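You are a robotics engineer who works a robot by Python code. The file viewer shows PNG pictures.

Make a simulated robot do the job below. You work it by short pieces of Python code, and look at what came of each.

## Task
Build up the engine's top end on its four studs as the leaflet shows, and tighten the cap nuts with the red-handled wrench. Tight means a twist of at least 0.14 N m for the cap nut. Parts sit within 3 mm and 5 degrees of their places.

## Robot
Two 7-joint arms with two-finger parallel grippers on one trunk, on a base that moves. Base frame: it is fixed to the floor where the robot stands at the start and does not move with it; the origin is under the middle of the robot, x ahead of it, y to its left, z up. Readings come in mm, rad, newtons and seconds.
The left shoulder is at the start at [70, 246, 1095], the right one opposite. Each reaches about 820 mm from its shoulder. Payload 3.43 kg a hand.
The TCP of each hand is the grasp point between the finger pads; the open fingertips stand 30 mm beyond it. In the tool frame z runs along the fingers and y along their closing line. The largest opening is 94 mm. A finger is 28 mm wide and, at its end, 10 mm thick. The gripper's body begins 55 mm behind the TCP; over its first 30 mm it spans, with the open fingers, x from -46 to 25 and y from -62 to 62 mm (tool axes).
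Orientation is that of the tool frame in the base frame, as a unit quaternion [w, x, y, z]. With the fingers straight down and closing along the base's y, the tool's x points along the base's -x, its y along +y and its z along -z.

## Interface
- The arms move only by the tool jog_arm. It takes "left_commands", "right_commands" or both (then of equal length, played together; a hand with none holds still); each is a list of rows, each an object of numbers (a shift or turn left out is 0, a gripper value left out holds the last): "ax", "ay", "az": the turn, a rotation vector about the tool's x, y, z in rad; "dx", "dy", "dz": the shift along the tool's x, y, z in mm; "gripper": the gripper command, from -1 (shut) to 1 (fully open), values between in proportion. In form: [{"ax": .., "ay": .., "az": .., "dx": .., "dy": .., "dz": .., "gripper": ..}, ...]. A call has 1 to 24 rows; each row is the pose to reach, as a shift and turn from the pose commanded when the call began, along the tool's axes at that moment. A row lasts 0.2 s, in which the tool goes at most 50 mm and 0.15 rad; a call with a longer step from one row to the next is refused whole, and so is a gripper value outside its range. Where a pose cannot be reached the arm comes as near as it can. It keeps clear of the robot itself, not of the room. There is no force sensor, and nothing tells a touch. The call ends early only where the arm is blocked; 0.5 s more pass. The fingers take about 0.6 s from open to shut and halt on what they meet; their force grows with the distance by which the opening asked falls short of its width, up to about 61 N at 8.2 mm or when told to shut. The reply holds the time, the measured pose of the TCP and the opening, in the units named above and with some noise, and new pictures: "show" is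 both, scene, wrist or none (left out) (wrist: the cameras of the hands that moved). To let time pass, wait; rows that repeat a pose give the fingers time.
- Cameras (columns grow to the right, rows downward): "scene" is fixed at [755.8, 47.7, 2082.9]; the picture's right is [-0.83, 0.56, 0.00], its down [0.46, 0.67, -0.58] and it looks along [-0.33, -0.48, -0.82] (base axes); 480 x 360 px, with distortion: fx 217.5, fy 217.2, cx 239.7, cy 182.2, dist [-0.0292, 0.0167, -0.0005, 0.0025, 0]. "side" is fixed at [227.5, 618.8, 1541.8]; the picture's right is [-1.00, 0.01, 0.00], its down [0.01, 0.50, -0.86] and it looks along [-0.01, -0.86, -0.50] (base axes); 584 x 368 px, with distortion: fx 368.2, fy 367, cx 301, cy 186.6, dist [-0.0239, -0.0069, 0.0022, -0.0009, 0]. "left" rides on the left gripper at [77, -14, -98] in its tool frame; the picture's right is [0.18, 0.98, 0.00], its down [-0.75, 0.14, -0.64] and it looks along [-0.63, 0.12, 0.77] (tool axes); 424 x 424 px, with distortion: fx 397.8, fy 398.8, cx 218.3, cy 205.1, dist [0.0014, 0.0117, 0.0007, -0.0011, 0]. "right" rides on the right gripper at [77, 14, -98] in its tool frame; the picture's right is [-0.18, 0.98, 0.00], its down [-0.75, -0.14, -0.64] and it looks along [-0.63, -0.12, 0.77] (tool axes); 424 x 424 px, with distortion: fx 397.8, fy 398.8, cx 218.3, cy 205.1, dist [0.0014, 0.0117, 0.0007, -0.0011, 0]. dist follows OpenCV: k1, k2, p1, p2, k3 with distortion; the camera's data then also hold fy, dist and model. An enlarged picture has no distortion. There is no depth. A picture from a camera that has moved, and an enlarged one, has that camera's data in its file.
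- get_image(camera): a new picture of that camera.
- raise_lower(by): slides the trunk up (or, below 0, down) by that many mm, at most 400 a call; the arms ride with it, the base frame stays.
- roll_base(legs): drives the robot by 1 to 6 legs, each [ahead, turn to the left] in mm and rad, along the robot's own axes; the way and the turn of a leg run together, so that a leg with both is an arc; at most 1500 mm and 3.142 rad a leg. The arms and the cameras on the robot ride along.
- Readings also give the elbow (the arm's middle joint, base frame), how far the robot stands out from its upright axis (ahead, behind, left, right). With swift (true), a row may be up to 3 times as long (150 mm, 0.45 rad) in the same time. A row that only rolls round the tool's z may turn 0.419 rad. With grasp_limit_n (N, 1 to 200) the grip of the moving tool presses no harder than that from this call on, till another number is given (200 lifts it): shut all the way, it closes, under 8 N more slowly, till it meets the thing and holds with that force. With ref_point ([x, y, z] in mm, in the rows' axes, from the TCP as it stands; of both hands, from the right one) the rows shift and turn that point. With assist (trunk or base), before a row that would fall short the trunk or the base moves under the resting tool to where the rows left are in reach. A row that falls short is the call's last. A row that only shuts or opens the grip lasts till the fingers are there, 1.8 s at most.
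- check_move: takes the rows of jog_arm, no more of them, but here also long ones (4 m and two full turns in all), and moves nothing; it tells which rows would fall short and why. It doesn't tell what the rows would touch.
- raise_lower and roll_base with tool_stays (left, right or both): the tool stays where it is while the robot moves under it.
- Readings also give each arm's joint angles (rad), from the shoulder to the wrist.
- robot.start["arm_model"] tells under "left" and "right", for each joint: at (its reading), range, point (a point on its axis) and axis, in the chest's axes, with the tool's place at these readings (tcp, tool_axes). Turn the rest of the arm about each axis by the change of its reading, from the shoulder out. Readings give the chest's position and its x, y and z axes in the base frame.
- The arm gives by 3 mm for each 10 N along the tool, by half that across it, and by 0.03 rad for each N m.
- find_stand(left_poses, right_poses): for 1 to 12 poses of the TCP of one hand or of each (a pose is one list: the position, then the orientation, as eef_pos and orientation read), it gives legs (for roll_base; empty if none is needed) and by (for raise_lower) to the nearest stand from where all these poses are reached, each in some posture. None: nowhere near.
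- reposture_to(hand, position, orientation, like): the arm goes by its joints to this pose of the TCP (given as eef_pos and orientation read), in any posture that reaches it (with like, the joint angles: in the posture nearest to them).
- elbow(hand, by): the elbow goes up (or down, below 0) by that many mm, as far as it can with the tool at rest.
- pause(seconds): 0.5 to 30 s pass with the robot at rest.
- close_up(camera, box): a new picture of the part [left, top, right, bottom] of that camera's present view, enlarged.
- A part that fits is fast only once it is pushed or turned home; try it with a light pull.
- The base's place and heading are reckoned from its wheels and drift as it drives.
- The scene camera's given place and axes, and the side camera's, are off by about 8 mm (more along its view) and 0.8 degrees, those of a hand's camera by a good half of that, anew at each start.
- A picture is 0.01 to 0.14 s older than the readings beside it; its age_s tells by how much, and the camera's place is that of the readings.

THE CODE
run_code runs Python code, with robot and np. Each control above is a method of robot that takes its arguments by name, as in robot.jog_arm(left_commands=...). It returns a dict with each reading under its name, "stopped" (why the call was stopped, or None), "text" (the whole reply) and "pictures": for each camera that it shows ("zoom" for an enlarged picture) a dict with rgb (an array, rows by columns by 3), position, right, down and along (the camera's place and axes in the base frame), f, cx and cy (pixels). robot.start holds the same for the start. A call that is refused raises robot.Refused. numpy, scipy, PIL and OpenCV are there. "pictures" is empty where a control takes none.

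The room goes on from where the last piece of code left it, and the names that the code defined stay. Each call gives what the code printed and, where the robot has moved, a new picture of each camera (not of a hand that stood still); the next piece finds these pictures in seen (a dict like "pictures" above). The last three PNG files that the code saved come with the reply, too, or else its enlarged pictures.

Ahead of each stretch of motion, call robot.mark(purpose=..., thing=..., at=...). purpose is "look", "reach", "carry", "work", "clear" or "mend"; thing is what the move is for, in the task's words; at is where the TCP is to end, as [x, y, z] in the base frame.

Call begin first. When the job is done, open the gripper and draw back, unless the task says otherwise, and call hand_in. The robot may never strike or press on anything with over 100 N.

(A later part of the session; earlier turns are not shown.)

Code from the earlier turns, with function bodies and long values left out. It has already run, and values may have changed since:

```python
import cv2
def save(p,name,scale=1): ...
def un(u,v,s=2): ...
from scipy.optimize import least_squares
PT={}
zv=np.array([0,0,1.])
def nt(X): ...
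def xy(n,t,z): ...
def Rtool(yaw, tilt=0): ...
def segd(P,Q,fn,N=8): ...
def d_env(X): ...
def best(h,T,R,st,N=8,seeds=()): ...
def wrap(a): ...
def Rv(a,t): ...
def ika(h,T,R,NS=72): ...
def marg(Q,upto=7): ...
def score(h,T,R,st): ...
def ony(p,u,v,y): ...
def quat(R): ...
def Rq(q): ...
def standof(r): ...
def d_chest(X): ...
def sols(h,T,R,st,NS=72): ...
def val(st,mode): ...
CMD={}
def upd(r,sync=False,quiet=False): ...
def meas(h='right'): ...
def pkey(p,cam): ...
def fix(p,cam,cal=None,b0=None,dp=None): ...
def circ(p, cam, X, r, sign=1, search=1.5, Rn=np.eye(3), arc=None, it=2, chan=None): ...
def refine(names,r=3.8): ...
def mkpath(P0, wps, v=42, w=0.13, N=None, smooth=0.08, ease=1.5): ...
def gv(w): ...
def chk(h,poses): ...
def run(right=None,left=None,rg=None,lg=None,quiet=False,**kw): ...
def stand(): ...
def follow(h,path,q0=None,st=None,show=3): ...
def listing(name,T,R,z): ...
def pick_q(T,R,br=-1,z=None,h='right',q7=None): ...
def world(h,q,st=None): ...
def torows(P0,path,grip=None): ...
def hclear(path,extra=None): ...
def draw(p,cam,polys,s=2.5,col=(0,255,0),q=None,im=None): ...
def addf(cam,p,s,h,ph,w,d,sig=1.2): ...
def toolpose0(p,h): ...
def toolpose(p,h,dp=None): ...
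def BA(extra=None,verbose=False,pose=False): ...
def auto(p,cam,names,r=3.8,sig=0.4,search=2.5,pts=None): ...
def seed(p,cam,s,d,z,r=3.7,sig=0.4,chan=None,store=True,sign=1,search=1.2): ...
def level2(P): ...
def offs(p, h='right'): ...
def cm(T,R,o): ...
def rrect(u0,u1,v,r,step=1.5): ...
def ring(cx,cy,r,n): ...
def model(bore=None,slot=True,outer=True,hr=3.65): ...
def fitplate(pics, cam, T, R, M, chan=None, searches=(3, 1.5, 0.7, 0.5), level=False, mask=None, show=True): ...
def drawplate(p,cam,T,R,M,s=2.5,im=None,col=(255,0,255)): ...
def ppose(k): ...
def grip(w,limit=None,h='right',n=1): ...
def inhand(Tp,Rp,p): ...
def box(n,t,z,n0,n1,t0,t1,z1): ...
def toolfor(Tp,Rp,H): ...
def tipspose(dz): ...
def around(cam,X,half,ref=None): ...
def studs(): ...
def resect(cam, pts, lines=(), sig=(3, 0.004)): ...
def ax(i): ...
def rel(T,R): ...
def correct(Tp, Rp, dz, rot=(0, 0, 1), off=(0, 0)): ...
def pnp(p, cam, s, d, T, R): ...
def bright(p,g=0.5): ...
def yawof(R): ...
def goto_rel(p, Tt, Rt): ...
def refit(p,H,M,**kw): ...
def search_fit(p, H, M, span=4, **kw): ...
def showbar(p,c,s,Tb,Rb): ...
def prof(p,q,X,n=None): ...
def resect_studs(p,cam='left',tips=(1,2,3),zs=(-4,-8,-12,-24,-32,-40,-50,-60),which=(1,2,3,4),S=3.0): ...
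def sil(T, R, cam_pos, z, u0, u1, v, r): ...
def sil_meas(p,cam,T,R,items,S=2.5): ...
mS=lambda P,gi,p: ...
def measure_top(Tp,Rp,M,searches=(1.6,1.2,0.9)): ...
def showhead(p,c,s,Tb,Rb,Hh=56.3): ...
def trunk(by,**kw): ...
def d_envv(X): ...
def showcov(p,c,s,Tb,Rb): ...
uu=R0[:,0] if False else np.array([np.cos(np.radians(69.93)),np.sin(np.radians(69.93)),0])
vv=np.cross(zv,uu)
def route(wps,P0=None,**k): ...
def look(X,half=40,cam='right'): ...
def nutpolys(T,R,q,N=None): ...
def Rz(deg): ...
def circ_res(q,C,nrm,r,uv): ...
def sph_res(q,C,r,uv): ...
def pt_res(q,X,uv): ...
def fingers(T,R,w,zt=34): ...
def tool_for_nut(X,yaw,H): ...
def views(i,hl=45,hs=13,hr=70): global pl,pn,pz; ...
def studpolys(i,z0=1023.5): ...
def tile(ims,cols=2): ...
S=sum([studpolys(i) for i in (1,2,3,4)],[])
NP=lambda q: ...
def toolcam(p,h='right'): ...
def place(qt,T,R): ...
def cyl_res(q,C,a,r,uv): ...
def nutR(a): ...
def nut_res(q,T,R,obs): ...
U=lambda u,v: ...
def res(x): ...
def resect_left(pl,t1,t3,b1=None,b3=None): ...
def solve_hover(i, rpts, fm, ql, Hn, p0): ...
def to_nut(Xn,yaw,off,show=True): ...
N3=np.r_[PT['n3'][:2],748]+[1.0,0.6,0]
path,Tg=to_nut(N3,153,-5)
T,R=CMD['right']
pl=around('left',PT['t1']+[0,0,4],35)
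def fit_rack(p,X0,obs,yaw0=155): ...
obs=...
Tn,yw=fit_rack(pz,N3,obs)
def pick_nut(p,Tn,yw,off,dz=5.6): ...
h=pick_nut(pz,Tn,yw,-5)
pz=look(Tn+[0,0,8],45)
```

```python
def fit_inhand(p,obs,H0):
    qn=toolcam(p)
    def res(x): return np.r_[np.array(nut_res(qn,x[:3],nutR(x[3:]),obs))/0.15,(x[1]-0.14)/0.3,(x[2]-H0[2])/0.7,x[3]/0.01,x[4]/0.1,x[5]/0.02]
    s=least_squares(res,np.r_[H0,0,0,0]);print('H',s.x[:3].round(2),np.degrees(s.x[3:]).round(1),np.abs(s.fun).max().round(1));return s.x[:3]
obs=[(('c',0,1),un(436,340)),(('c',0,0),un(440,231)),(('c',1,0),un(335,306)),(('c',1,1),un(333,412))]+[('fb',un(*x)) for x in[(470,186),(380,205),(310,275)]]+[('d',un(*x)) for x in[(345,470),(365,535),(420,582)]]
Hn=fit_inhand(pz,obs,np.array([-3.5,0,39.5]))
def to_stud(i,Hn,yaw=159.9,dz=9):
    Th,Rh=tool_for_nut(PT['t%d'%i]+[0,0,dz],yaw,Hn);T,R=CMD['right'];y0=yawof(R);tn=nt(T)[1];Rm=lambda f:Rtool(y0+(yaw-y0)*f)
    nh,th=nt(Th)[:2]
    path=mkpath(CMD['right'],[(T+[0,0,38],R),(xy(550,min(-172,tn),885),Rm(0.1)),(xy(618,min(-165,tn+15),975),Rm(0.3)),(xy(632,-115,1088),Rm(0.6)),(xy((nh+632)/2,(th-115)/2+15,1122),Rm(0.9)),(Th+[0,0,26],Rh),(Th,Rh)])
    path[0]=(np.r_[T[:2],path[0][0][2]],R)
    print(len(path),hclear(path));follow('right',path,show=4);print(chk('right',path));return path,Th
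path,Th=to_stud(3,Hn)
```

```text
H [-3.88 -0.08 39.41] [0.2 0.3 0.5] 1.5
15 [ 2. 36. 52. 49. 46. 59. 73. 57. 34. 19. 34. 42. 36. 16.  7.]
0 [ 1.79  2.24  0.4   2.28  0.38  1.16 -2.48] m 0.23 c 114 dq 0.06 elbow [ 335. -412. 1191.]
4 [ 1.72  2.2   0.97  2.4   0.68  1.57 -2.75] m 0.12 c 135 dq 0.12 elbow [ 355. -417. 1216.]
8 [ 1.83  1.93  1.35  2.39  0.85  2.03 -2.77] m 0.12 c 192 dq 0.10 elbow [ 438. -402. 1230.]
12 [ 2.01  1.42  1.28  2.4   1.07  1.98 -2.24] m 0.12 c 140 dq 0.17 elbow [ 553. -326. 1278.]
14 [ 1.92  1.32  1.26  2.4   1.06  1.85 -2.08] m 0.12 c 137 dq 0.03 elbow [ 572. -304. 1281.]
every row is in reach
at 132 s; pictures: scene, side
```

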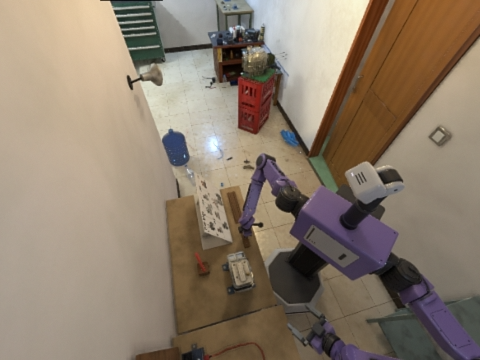

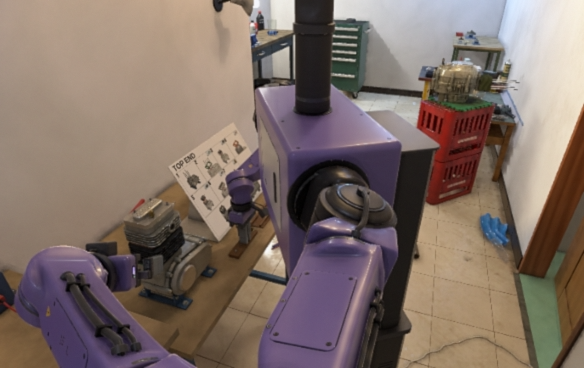

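```python
robot.mark(purpose='carry',thing='second cap nut',at=[float(x) for x in Th-[0,0,13]])
r=run(right=path)
views(3,hl=45);pzn=around('right',PT['t3']+[0,0,6],32);pzo=around('right',PT['t1']+[0,0,4],32)
save(tile([draw(bright(pzo,0.6),'right',[],2),draw(bright(pzn,0.6),'right',[],2)]),'b.png')
```

```text
right t 135.5 pos [ 553.1 -167.  1080.4] err [0.5 0.3 0.8] rot err deg [-0.11  0.02 -0.05] w 8.9 q [1.801, 1.332, 1.403, 2.395, 1.033, 1.911, -2.112] elbow nt [ 571. -305. 1268.] chest z 1253.0
at 135 s; pictures: scene, right, side, a.png, c.png, b.png
```

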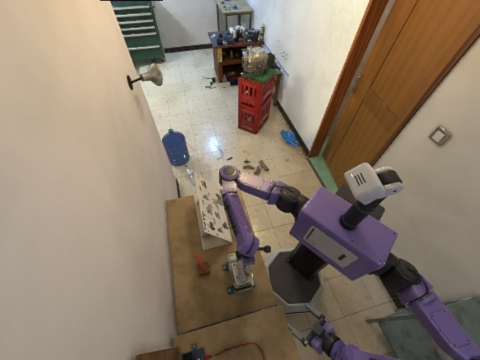

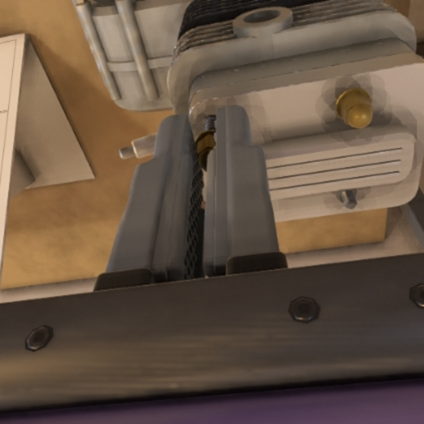

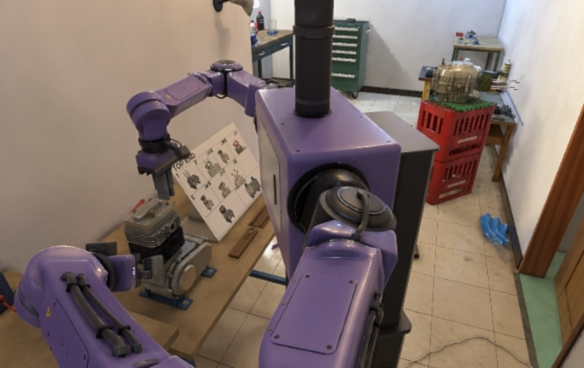

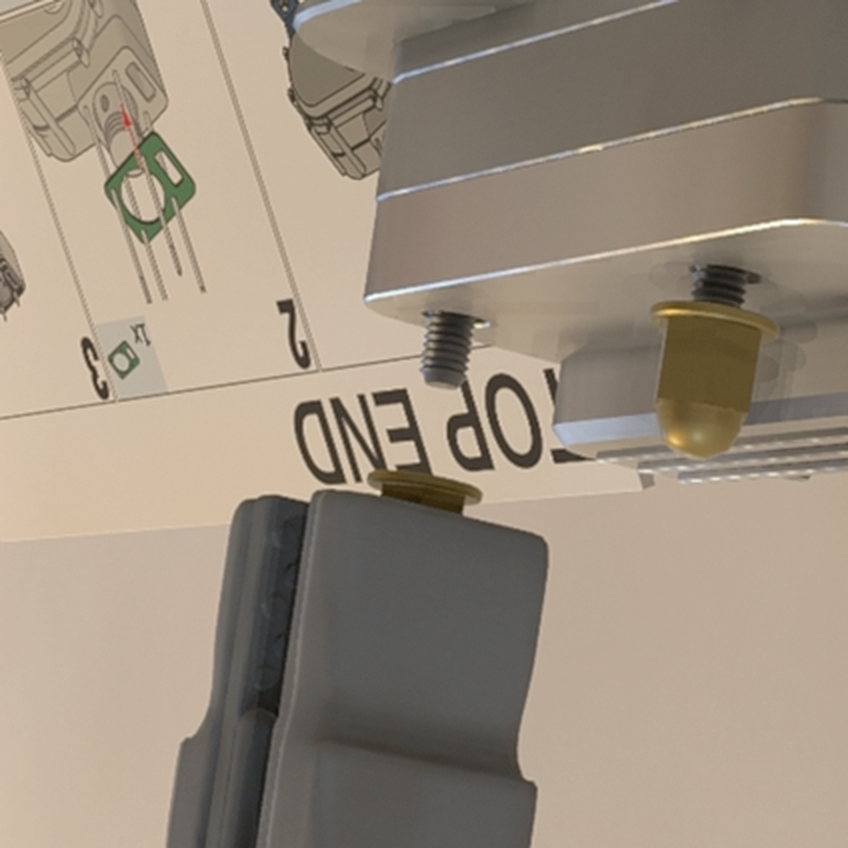

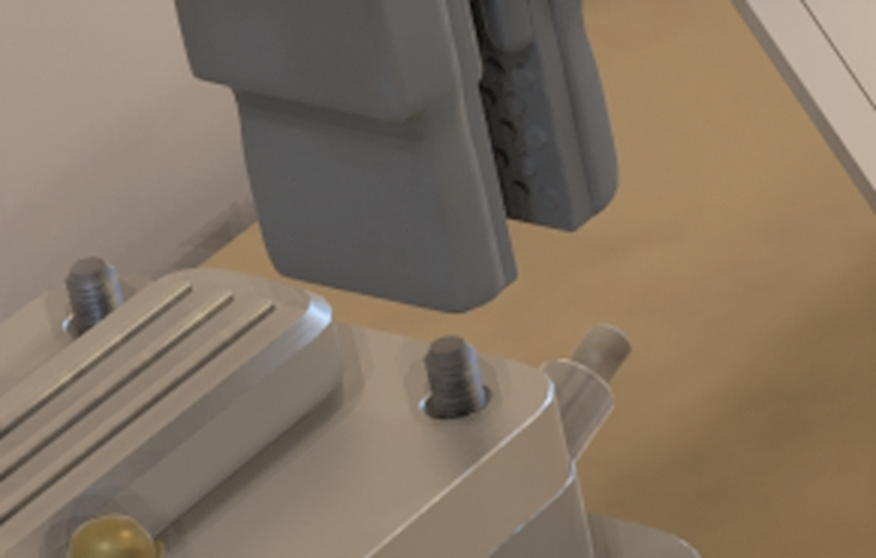

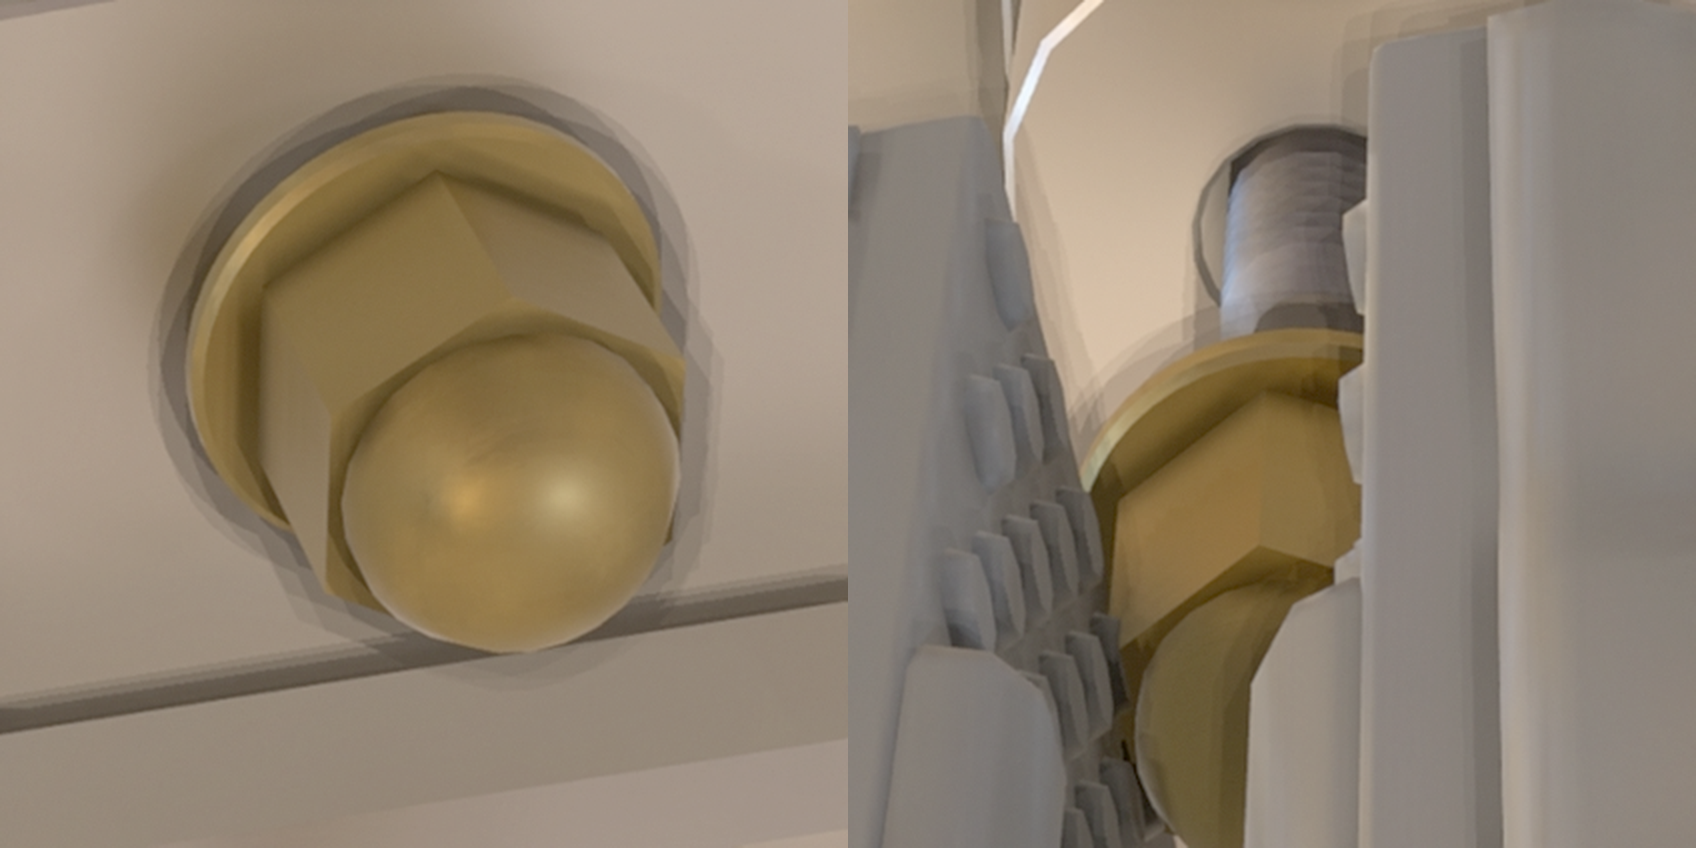

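```python
resect('left',[(pl,PT['t3'],*un(442,384),0.5)],[(pl,*ax(3),*un(449,325),0.5),(pl,*ax(1),*un(719.5,283),0.5)],sig=(2.5,0.002));ql=fix(pl,'left')
def solve2(i,pnut,obsR,extra,fm,ql,H0):
    Tm,Rm=toolpose(pnut,'right');qn=toolcam(pnut);TC={id(e[0]):toolcam(e[0]) for e in extra}
    def res(x):
        T=Tm+x[:3];R=cv2.Rodrigues(x[3:6])[0]@Rm;H=x[6:9];Rn=nutR(x[9:12])
        r=list(np.array(nut_res(qn,H,Rn,obsR))/0.15)
        for p,kind,k,uv in extra:
            q=place(TC[id(p)],T,R) if p.get('_cam','right')=='right' else None;t=PT['t%d'%k]
            if kind=='tip': r+=list(np.array(pt_res(q,t,uv))/0.15)
            elif kind=='cyl': r.append(cyl_res(q,t,zv,3.0,uv)/0.15)
            elif kind=='rim': r.append(circ_res(q,t,zv,2.0,uv)/0.15)
        if fm is not None: r+=list(np.array(nut_res(ql,T+R@H,R@Rn,[('fm',fm)]))/0.15)
        return np.r_[r,x[:3]/1.5,x[3:6]/0.003,(H[1]-0.1)/0.3,(H[2]-H0[2])/0.7,x[9]/0.01,x[10]/0.1,x[11]/0.02]
    s=least_squares(res,np.r_[np.zeros(6),H0,0,0,0]);x=s.x;print('dp',x[:3].round(2),np.degrees(x[3:6]).round(2),'H',x[6:9].round(2),np.degrees(x[9:]).round(2));print(s.fun.round(1))
    T=Tm+x[:3];R=cv2.Rodrigues(x[3:6])[0]@Rm;Xn=T+R@x[6:9];d=Xn-PT['t%d'%i];Rn=R@nutR(x[9:]);print('nut-stud u v z',(d@uu).round(2),(d@vv).round(2),d[2].round(2),'axis',Rn[:,2].round(3))
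    save(draw(bright(pl,0.7),'left',S+nutpolys(Xn,Rn,ql),2),'a.png')
    qq=place(qn,T,R);save(draw(bright(pnut,0.6),'right',S+nutpolys(Xn,Rn,qq),2,q=qq),'b.png')
    return d,x[6:9],T,R
obsR=[(('c',0,1),U(1259,545)),(('c',0,0),U(1264,391)),(('c',1,0),U(1117,498)),(('c',1,1),U(1111,653))]+[('fb',U(*x)) for x in[(1300,329),(1200,348),(1100,440)]]+[('d',U(*x)) for x in[(1137,730),(1160,810),(1185,842)]]
d,Hn,T,R=solve2(3,pzn,obsR,[(pzn,'cyl',3,U(1230,200)),(pzn,'cyl',3,U(1221,320)),(pzn,'rim',3,U(1310,304))],un(425,486),ql,Hn)
pz2=around('right',PT['t2'],32);qq=place(toolcam(pz2),T,R);save(draw(bright(pz2,0.6),'right',S,2,q=qq),'c.png')
```

```text
resect left [-1.39  1.51 -0.91] [ 0.02 -0.   -0.06] res [-1.3 -0.1 -0.5 -0.3]
dp [-1.21 -0.52 -0.1 ] [-0.03  0.07 -0.  ] H [-4.02 -0.07 39.43] [ 0.23 -0.37 -0.54]
[ 0.4 -0.8  0.1  0.6 -0.7  0.2  0.8  0.4  0.6 -0.3  0.4 -0.1  0.5  0.9 -0.1 -0.  -0.4 -0.6 -0.5 -0.3 -0.9 -0.5 -0.2  1.2 -0.8 -0.3 -0.1 -0.2  0.4
 -0.  -0.6  0.   0.4 -0.1 -0.5]
nut-stud u v z 0.16 0.35 11.76 axis [-0.002  0.008  1.   ]
at 135 s; pictures: a.png, b.png, c.png
```

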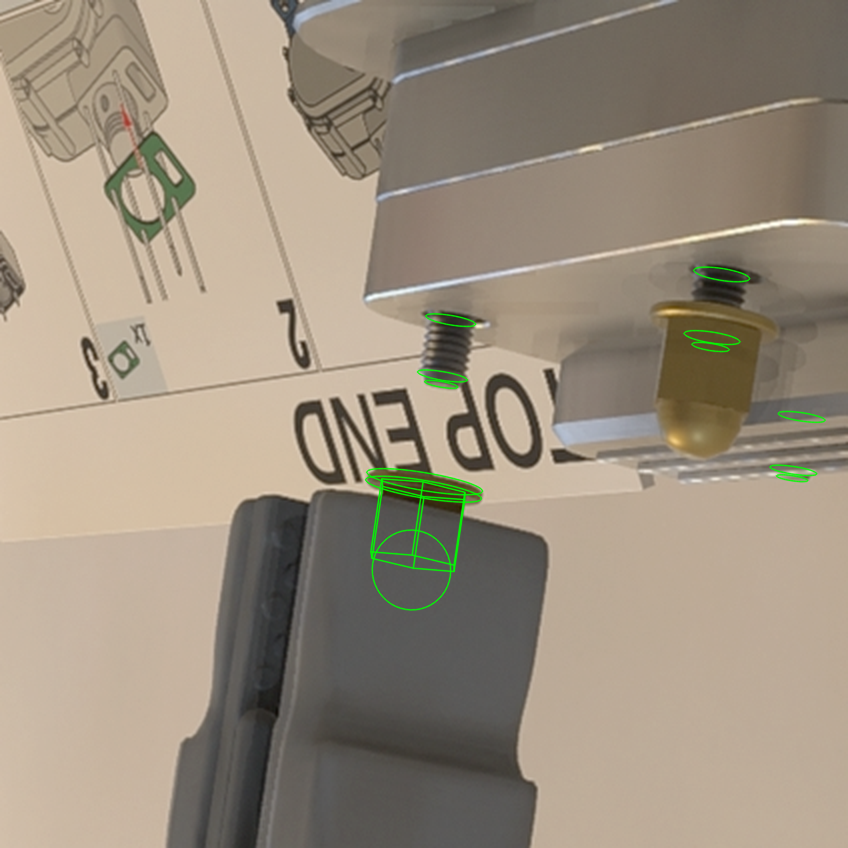

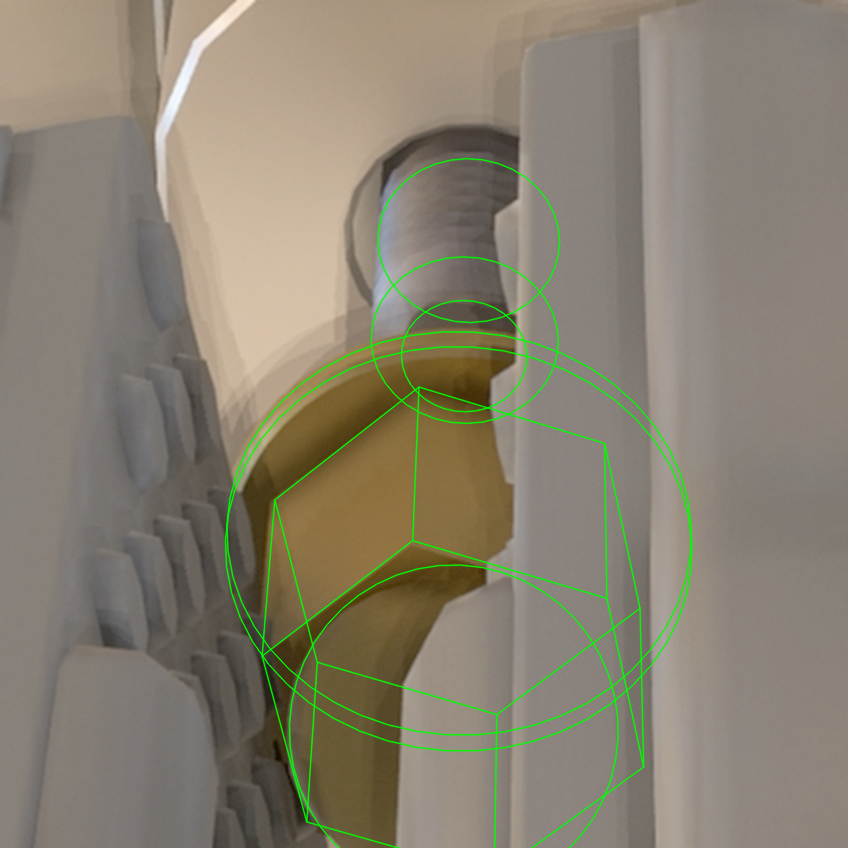

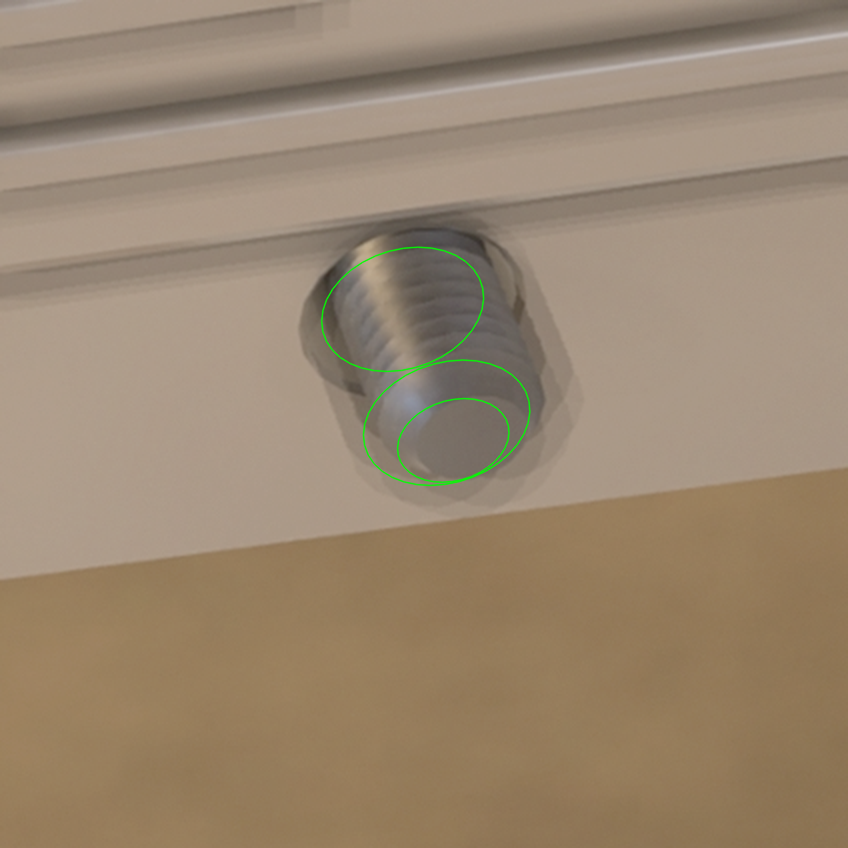

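```python
def set_nut(d,extra=0.7):
    T,R=CMD['right'];lat=-0.8*np.r_[d[:2],0];h=d[2]
    zs=[-(h-1.5)*f for f in (0.25,0.7,1.0)]+[-(h-1.5)-(5.4+extra)*f for f in (0.3,0.65,1.0)]
    fs=[0.6,1,1,1,1,1]
    return run(right=[(T+lat*f+[0,0,z],R) for z,f in zip(zs,fs)])
r=set_nut(d)
views(3,hl=45);pzn=around('right',PT['t3']+[0,0,0],32);save(bright(pzn,0.6),'b.png',2)
```

```text
right t 136.9 pos [ 554.2 -166.5 1065.9] err [1.4 1.  2.7] rot err deg [ 0.19 -0.27 -0.18] w 8.9 q [1.773, 1.332, 1.377, 2.396, 1.011, 1.864, -2.087] elbow nt [ 571. -303. 1267.] chest z 1252.1
at 137 s; pictures: scene, right, side, a.png, c.png, b.png
```

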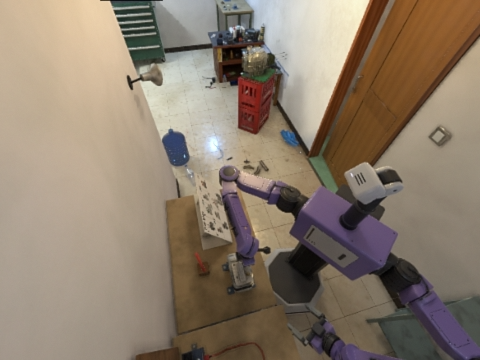

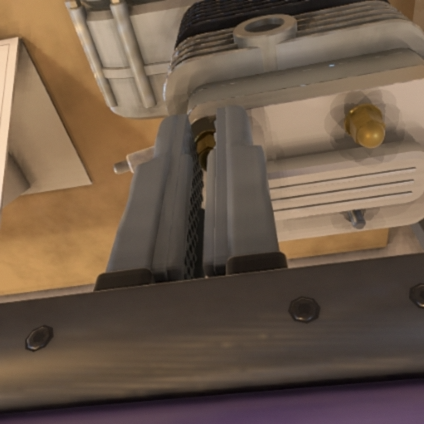

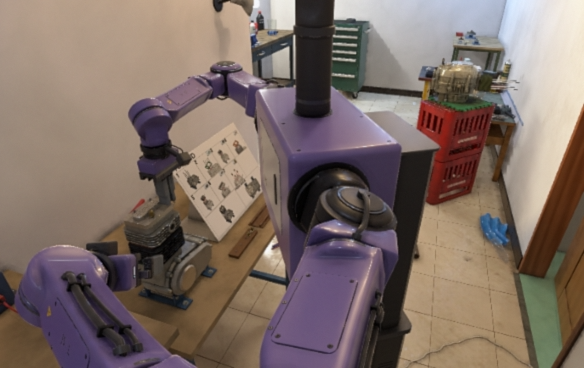

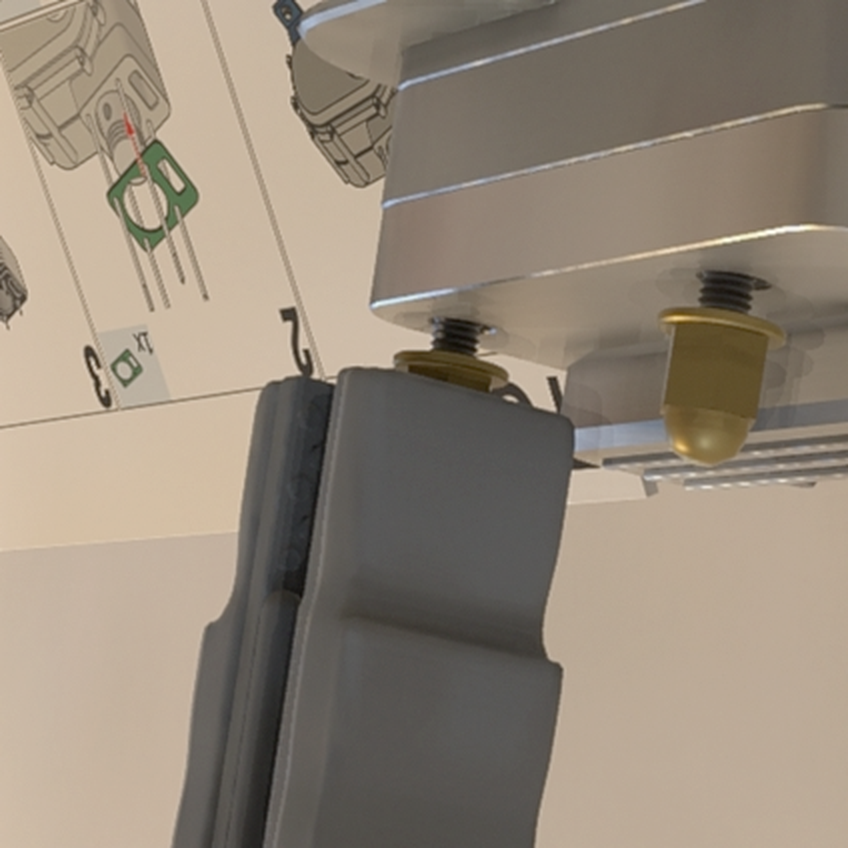

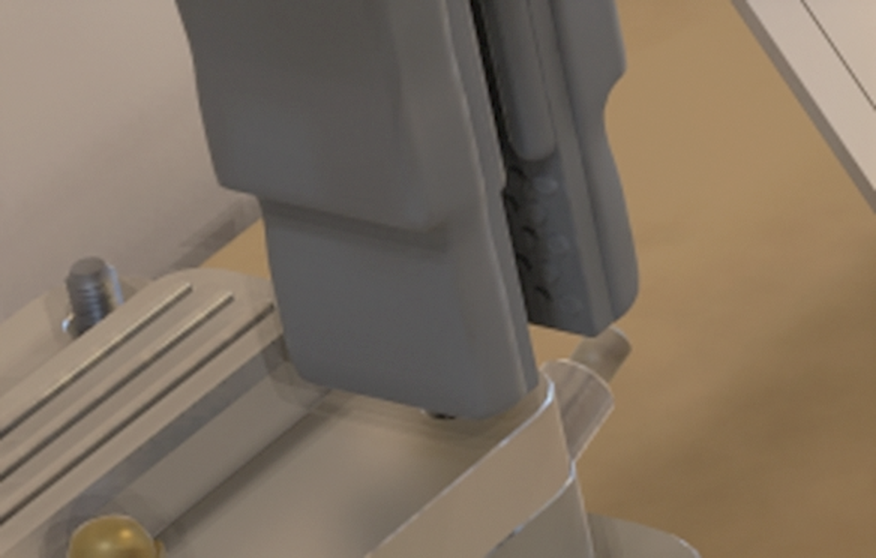

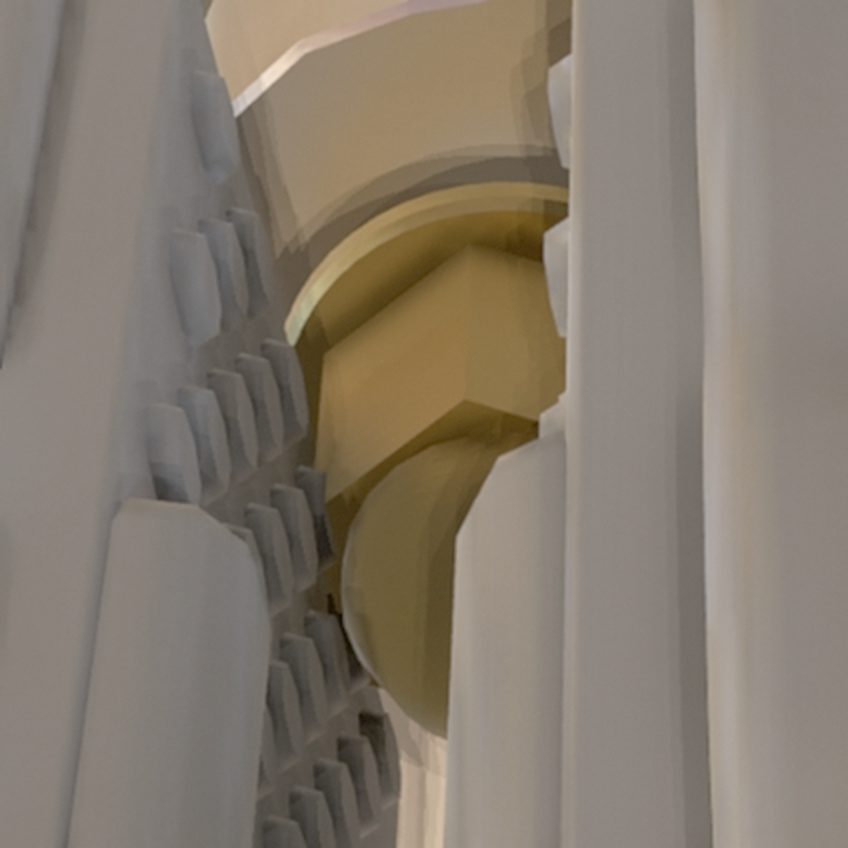

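```python
T,R=CMD['right']
robot.mark(purpose='clear',thing='second cap nut',at=[float(x) for x in T+[0,0,40]])
r=run(right=[(T+[0,0,1.5],R)]*2,rg=[gv(23)]*2)
N2=np.r_[PT['n2'][:2],748]+[0.7,0.8,0]
def to_nut(Xn,yaw,off):
    Rg=Rtool(yaw);Tg=np.r_[Xn[:2],748+5.5+34]-off*Rg[:,0];Tpre=Tg+[0,0,21];T,R=CMD['right']
    tn=nt(Tpre)[1];Rm=lambda f:Rtool(160+(yaw-160)*f);nh,th=nt(T)[:2]
    path=mkpath(CMD['right'],[(T+[0,0,44],R),(xy((nh+632)/2,(th-115)/2+15,1122),Rm(0.1)),(xy(632,-118,1085),Rm(0.3)),(xy(612,min(-165,tn+25),975),Rm(0.6)),(xy(540,min(-172,tn+3),880),Rm(0.9)),(Tpre,Rg)])
    path[0]=(np.r_[T[:2],path[0][0][2]],R);path[1]=(path[1][0]*[0.6,0.6,1]+np.r_[T[:2],0]*0.4,path[1][1])
    print(len(path),hclear(path));follow('right',path,show=4);print(chk('right',path))
    print([(a[0]-T).round(1) for a in path[:4]],max(np.linalg.norm(a[0]-b[0]) for a,b in zip(path[:-1],path[1:])))
    return path,Tg
path,Tg=to_nut(N2,155,5.5)
pzn=around('right',PT['t3']+[0,0,0],40);save(bright(pzn,0.6),'b.png',1)
```

```text
right t 137.6 pos [ 553.3 -164.9 1065.3] err [0.5 2.6 0.6] rot err deg [ 0.07 -0.25 -0.18] w 23.2 q [1.77, 1.328, 1.375, 2.398, 1.007, 1.861, -2.079] elbow nt [ 572. -302. 1265.] chest z 1253.4
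15 [ 4. 30. 42. 38. 25. 26. 53. 79. 82. 74. 73. 79. 58. 23. 10.]
0 [ 1.78  1.34  1.4   2.4   1.02  1.9  -2.11] m 0.11 c 137 dq 0.04 elbow [ 570. -304. 1268.]
4 [ 1.72  1.78  1.56  2.39  0.94  2.07 -2.62] m 0.12 c 173 dq 0.13 elbow [ 475. -384. 1248.]
8 [ 1.6   2.16  1.28  2.38  0.86  1.68 -2.78] m 0.14 c 170 dq 0.12 elbow [ 366. -416. 1241.]
12 [ 1.6   2.31  0.76  2.34  0.61  1.24 -2.61] m 0.17 c 157 dq 0.16 elbow [ 316. -415. 1227.]
14 [ 1.69  2.3   0.55  2.25  0.51  1.13 -2.54] m 0.27 c 143 dq 0.06 elbow [ 318. -412. 1206.]
every row is in reach
[array([ 0. ,  0. , 12.1]), array([ 0.8, -9.3, 38.7]), array([  3.8, -47.7,  50.5]), array([  4.3, -86.2,  46.7])] 40.840551582485354
at 138 s; pictures: scene, right, side, b.png
```

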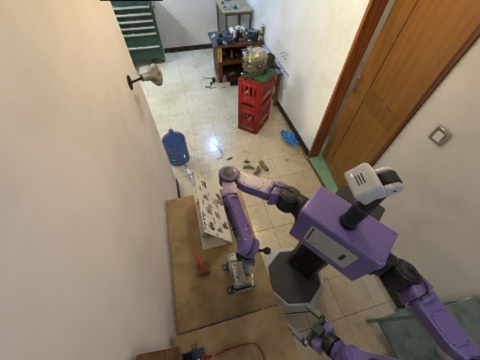

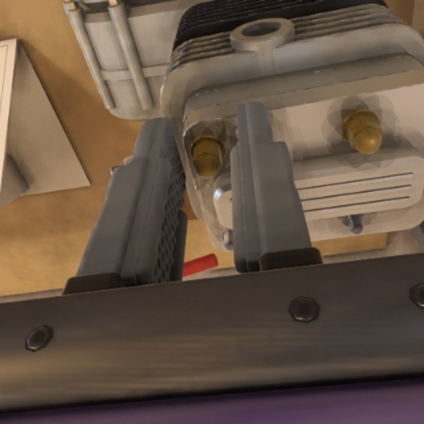

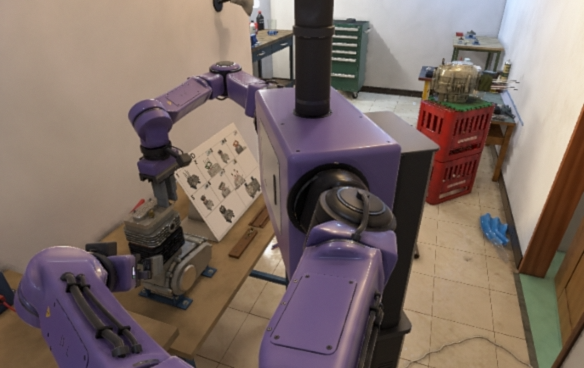

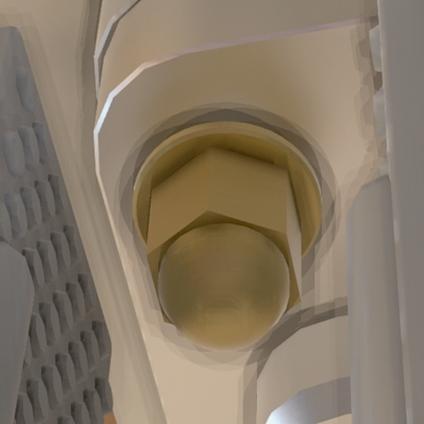

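```python
robot.mark(purpose='reach',thing='third cap nut',at=[float(x) for x in Tg])
r=run(right=path,rg=[gv(23)]*len(path))
pz=look(N2+[0,0,8],45);save(bright(pz,0.7),'a.png',2)
pl=around('left',PT['t1']+[0,0,4],50);save(bright(pl,0.7),'b.png',1.5)
```

```text
right t 141.1 pos [ 400.3 -393.2  807.6] err [-0.9  1.6 -0.9] rot err deg [-0.09  0.14  0.18] w 23.2 q [1.669, 2.262, 0.546, 2.251, 0.51, 1.101, -2.485] elbow nt [ 328. -414. 1210.] chest z 1254.1
at 141 s; pictures: scene, right, side, a.png, b.png
```

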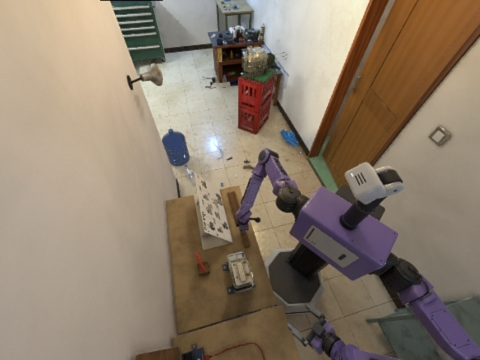

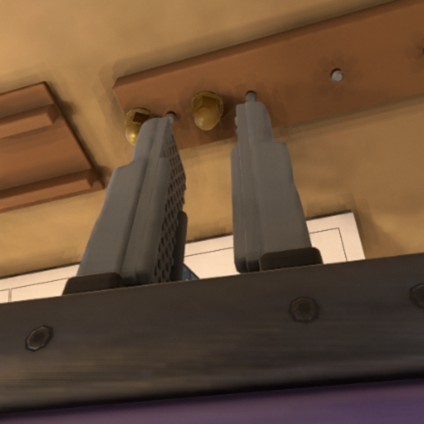

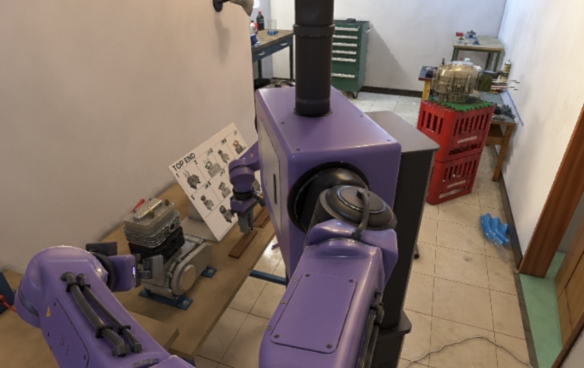

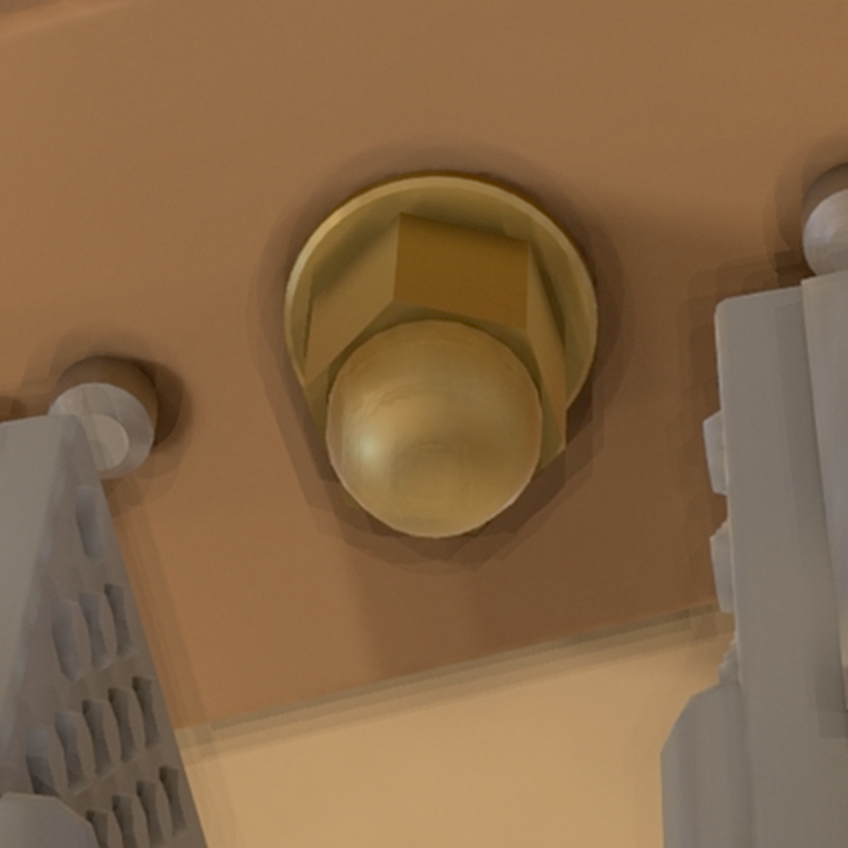

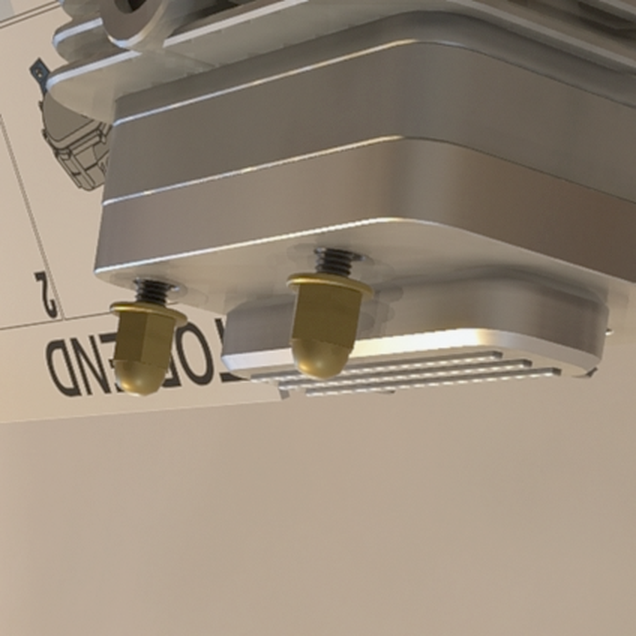

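```python
obs=[(('c',0,1),un(394,300)),(('c',0,0),un(401,212)),(('c',-1,1),un(527,330)),(('c',-1,0),un(528,240)),(('c',1,1),un(304,385)),(('c',-2,1),un(565,447))]+[('fb',un(*x)) for x in[(440,171),(285,310),(598,315)]]+[('d',un(*x)) for x in[(326,430),(541,430),(435,537)]]
Tn,yw=fit_rack(pz,N2,obs);print(toolpose(pz,'right')[0],CMD['right'][0])
def pick_nut(p,Tn,yw,off,dz=5.6,w=18):
    Rg=Rtool(yw);Tg=Tn+[0,0,dz+34]-off*Rg[:,0];Tc,Rc=goto_rel(p,Tg,Rg);Tc=(Tc+Tg)/2;print(Tc-CMD['right'][0])
    path=mkpath(CMD['right'],[(Tc,Rc)],v=9,w=0.06)
    r=run(right=path,rg=[gv(w)]*len(path))
    pz=look(Tn+[0,0,8],45);T,R=toolpose(pz,'right');print('nut in tool',(R.T@(Tn-T)).round(1))
    save(draw(bright(pz,0.7),'right',nutpolys(Tn,Rz(yw),fix(pz,'right')),2),'b.png');return R.T@(Tn-T)
assert 150<yw<168
h=pick_nut(pz,Tn,yw,5.8)
```

```text
[ 395.73 -391.61  747.91  160.57] 0.8
[ 399.323 -391.987  807.262] [ 401.226 -394.77   808.5  ]
[  0.927  -0.159 -20.371]
right t 142.5 pos [ 403.9 -392.   790.7] err [1.7 2.9 2.6] rot err deg [-0.07  0.2   0.25] w 20.2 q [1.707, 2.194, 0.478, 2.189, 0.513, 1.044, -2.517] elbow nt [ 347. -411. 1204.] chest z 1254.1
nut in tool [ 7.9 -2.3 42.7]
at 143 s; pictures: scene, right, side, a.png, b.png
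```

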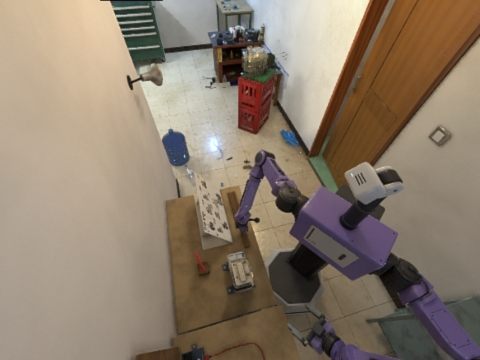

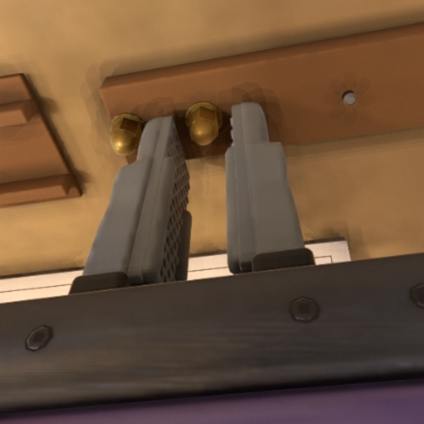

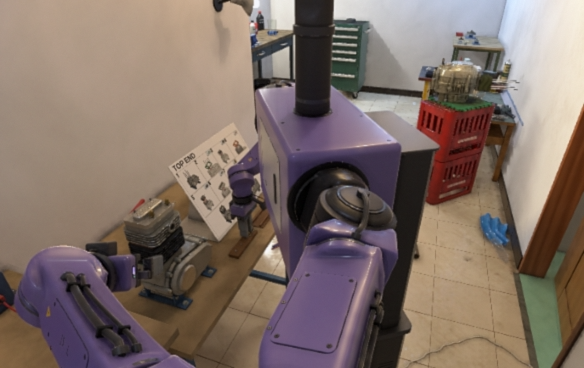

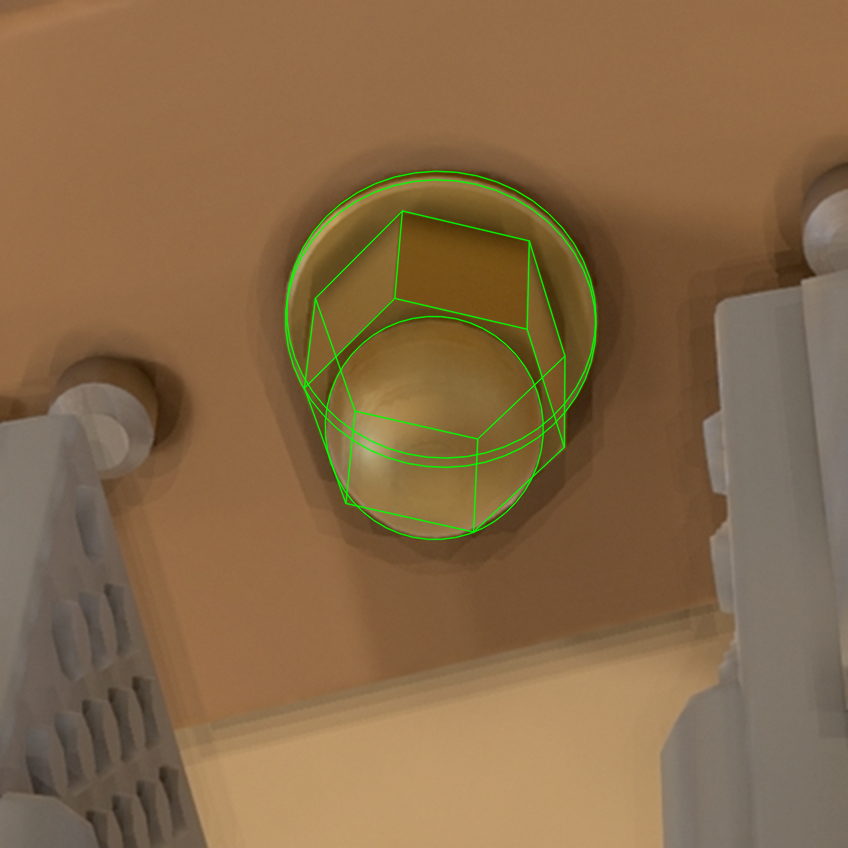

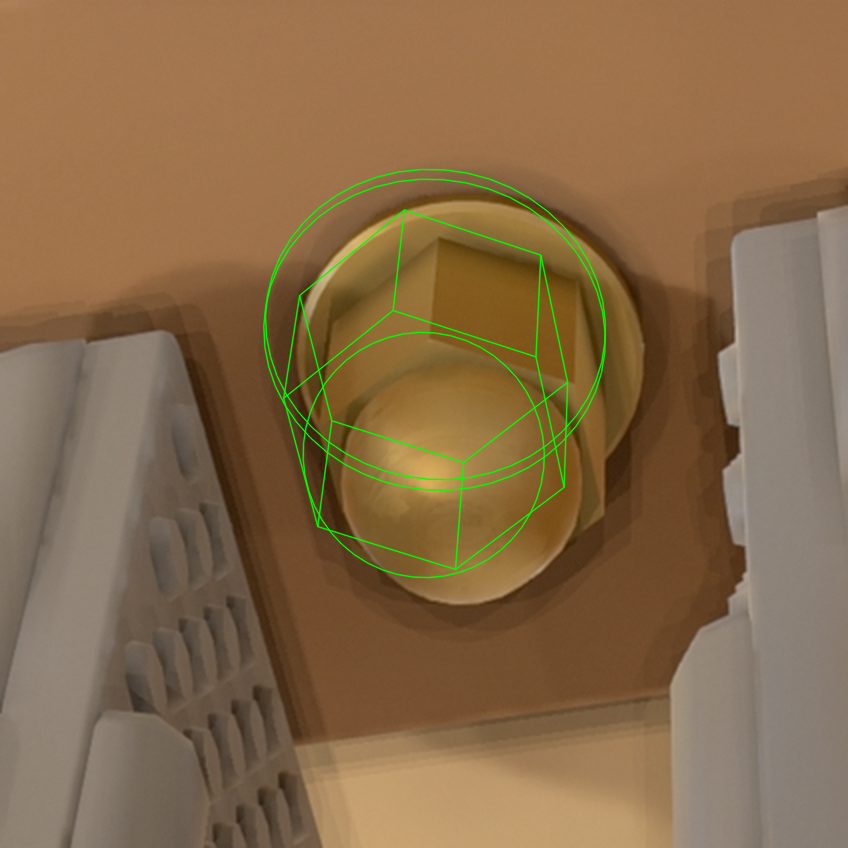

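```python
pz=look(Tn+[0,0,8],45)
obs=[(('c',0,1),un(429,337)),(('c',0,0),un(439,237)),(('c',-1,1),un(574,383)),(('c',-1,0),un(577,281)),(('c',1,1),un(322,428)),(('c',-2,1),un(604,515))]+[('fb',un(*x)) for x in[(468,198),(298,350),(644,355)]]+[('d',un(*x)) for x in[(341,485),(582,485),(463,604)]]
Tn2,yw2=fit_rack(pz,Tn,obs);T,R=toolpose(pz,'right');print(T,(R.T@(Tn2-T)).round(1))
pn=around('side',N2+[0,0,10],12);save(draw(bright(pn,0.7),'side',fingers(T,R,22,33.3)+nutpolys(Tn2,Rz(yw2),fix(pn,'side')),1.5),'b.png')
```

```text
[ 397.31 -390.78  748.4   161.28] 1.1
[ 404.044 -391.929  790.613] [ 6.7 -1.  42.2]
at 143 s; pictures: a.png, b.png
```

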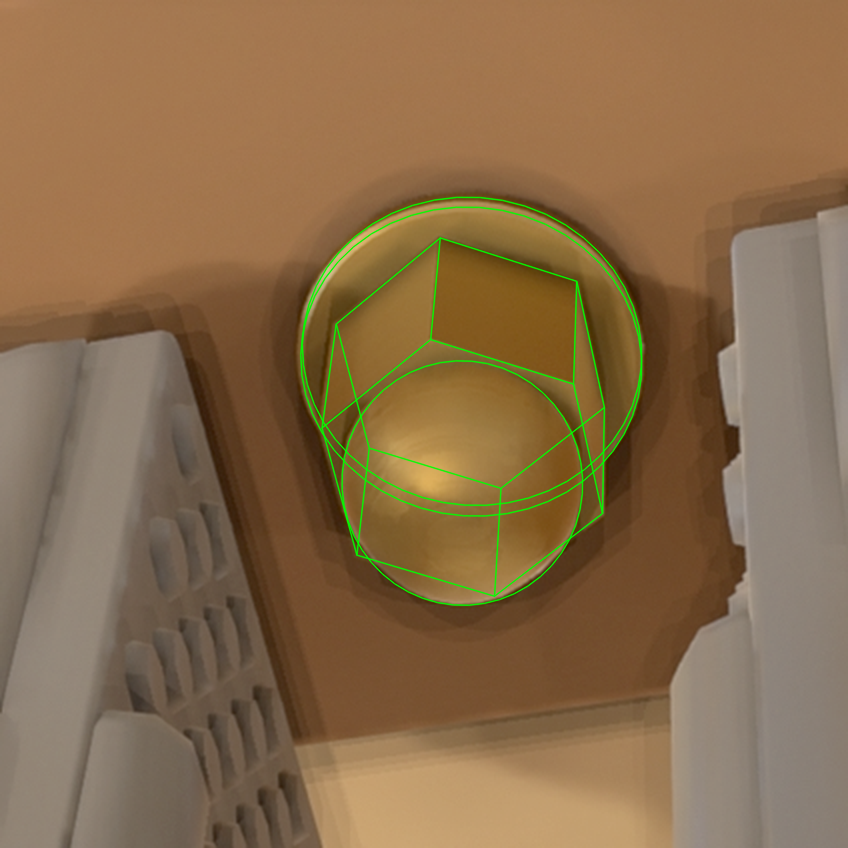

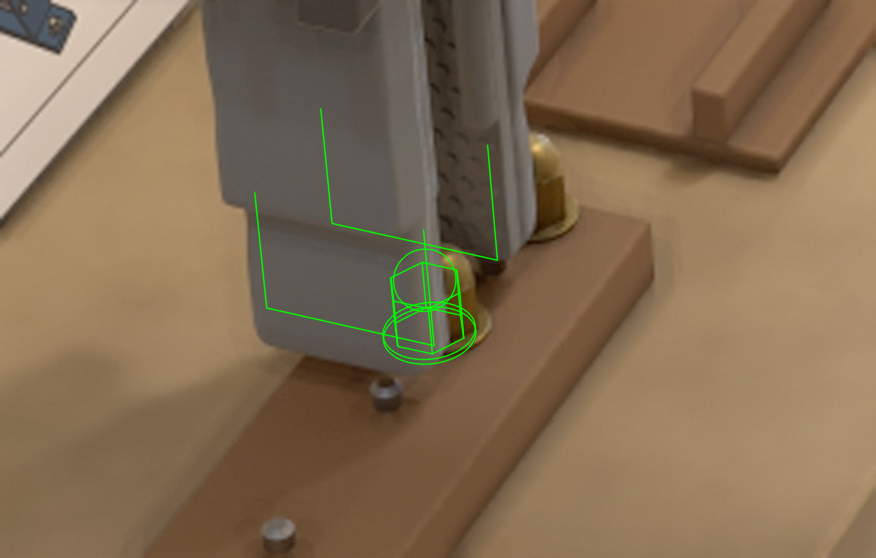

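```python
T,R=CMD['right'];Tq=T+R@[0.6,-0.8,2.6]
r=run(right=[(Tq,R),(Tq,R)],rg=[None,-1],grasp_limit_n=20)
if r['right_width']>11.5: r=grip(None)
pz=look(Tn+[0,0,8],45);save(bright(pz,0.6),'b.png',2);T,R=toolpose(pz,'right');print((R.T@(Tn2-T)).round(1))
```

```text
right t 143.6 pos [ 402.  -395.   786.3] err [0.7 0.5 0.8] rot err deg [-0.07  0.2   0.25] w 9.3 q [1.707, 2.196, 0.471, 2.183, 0.513, 1.033, -2.517] elbow nt [ 346. -414. 1205.] chest z 1254.1
[ 5.4  2.  37.9]
at 144 s; pictures: scene, right, side, b.png
```

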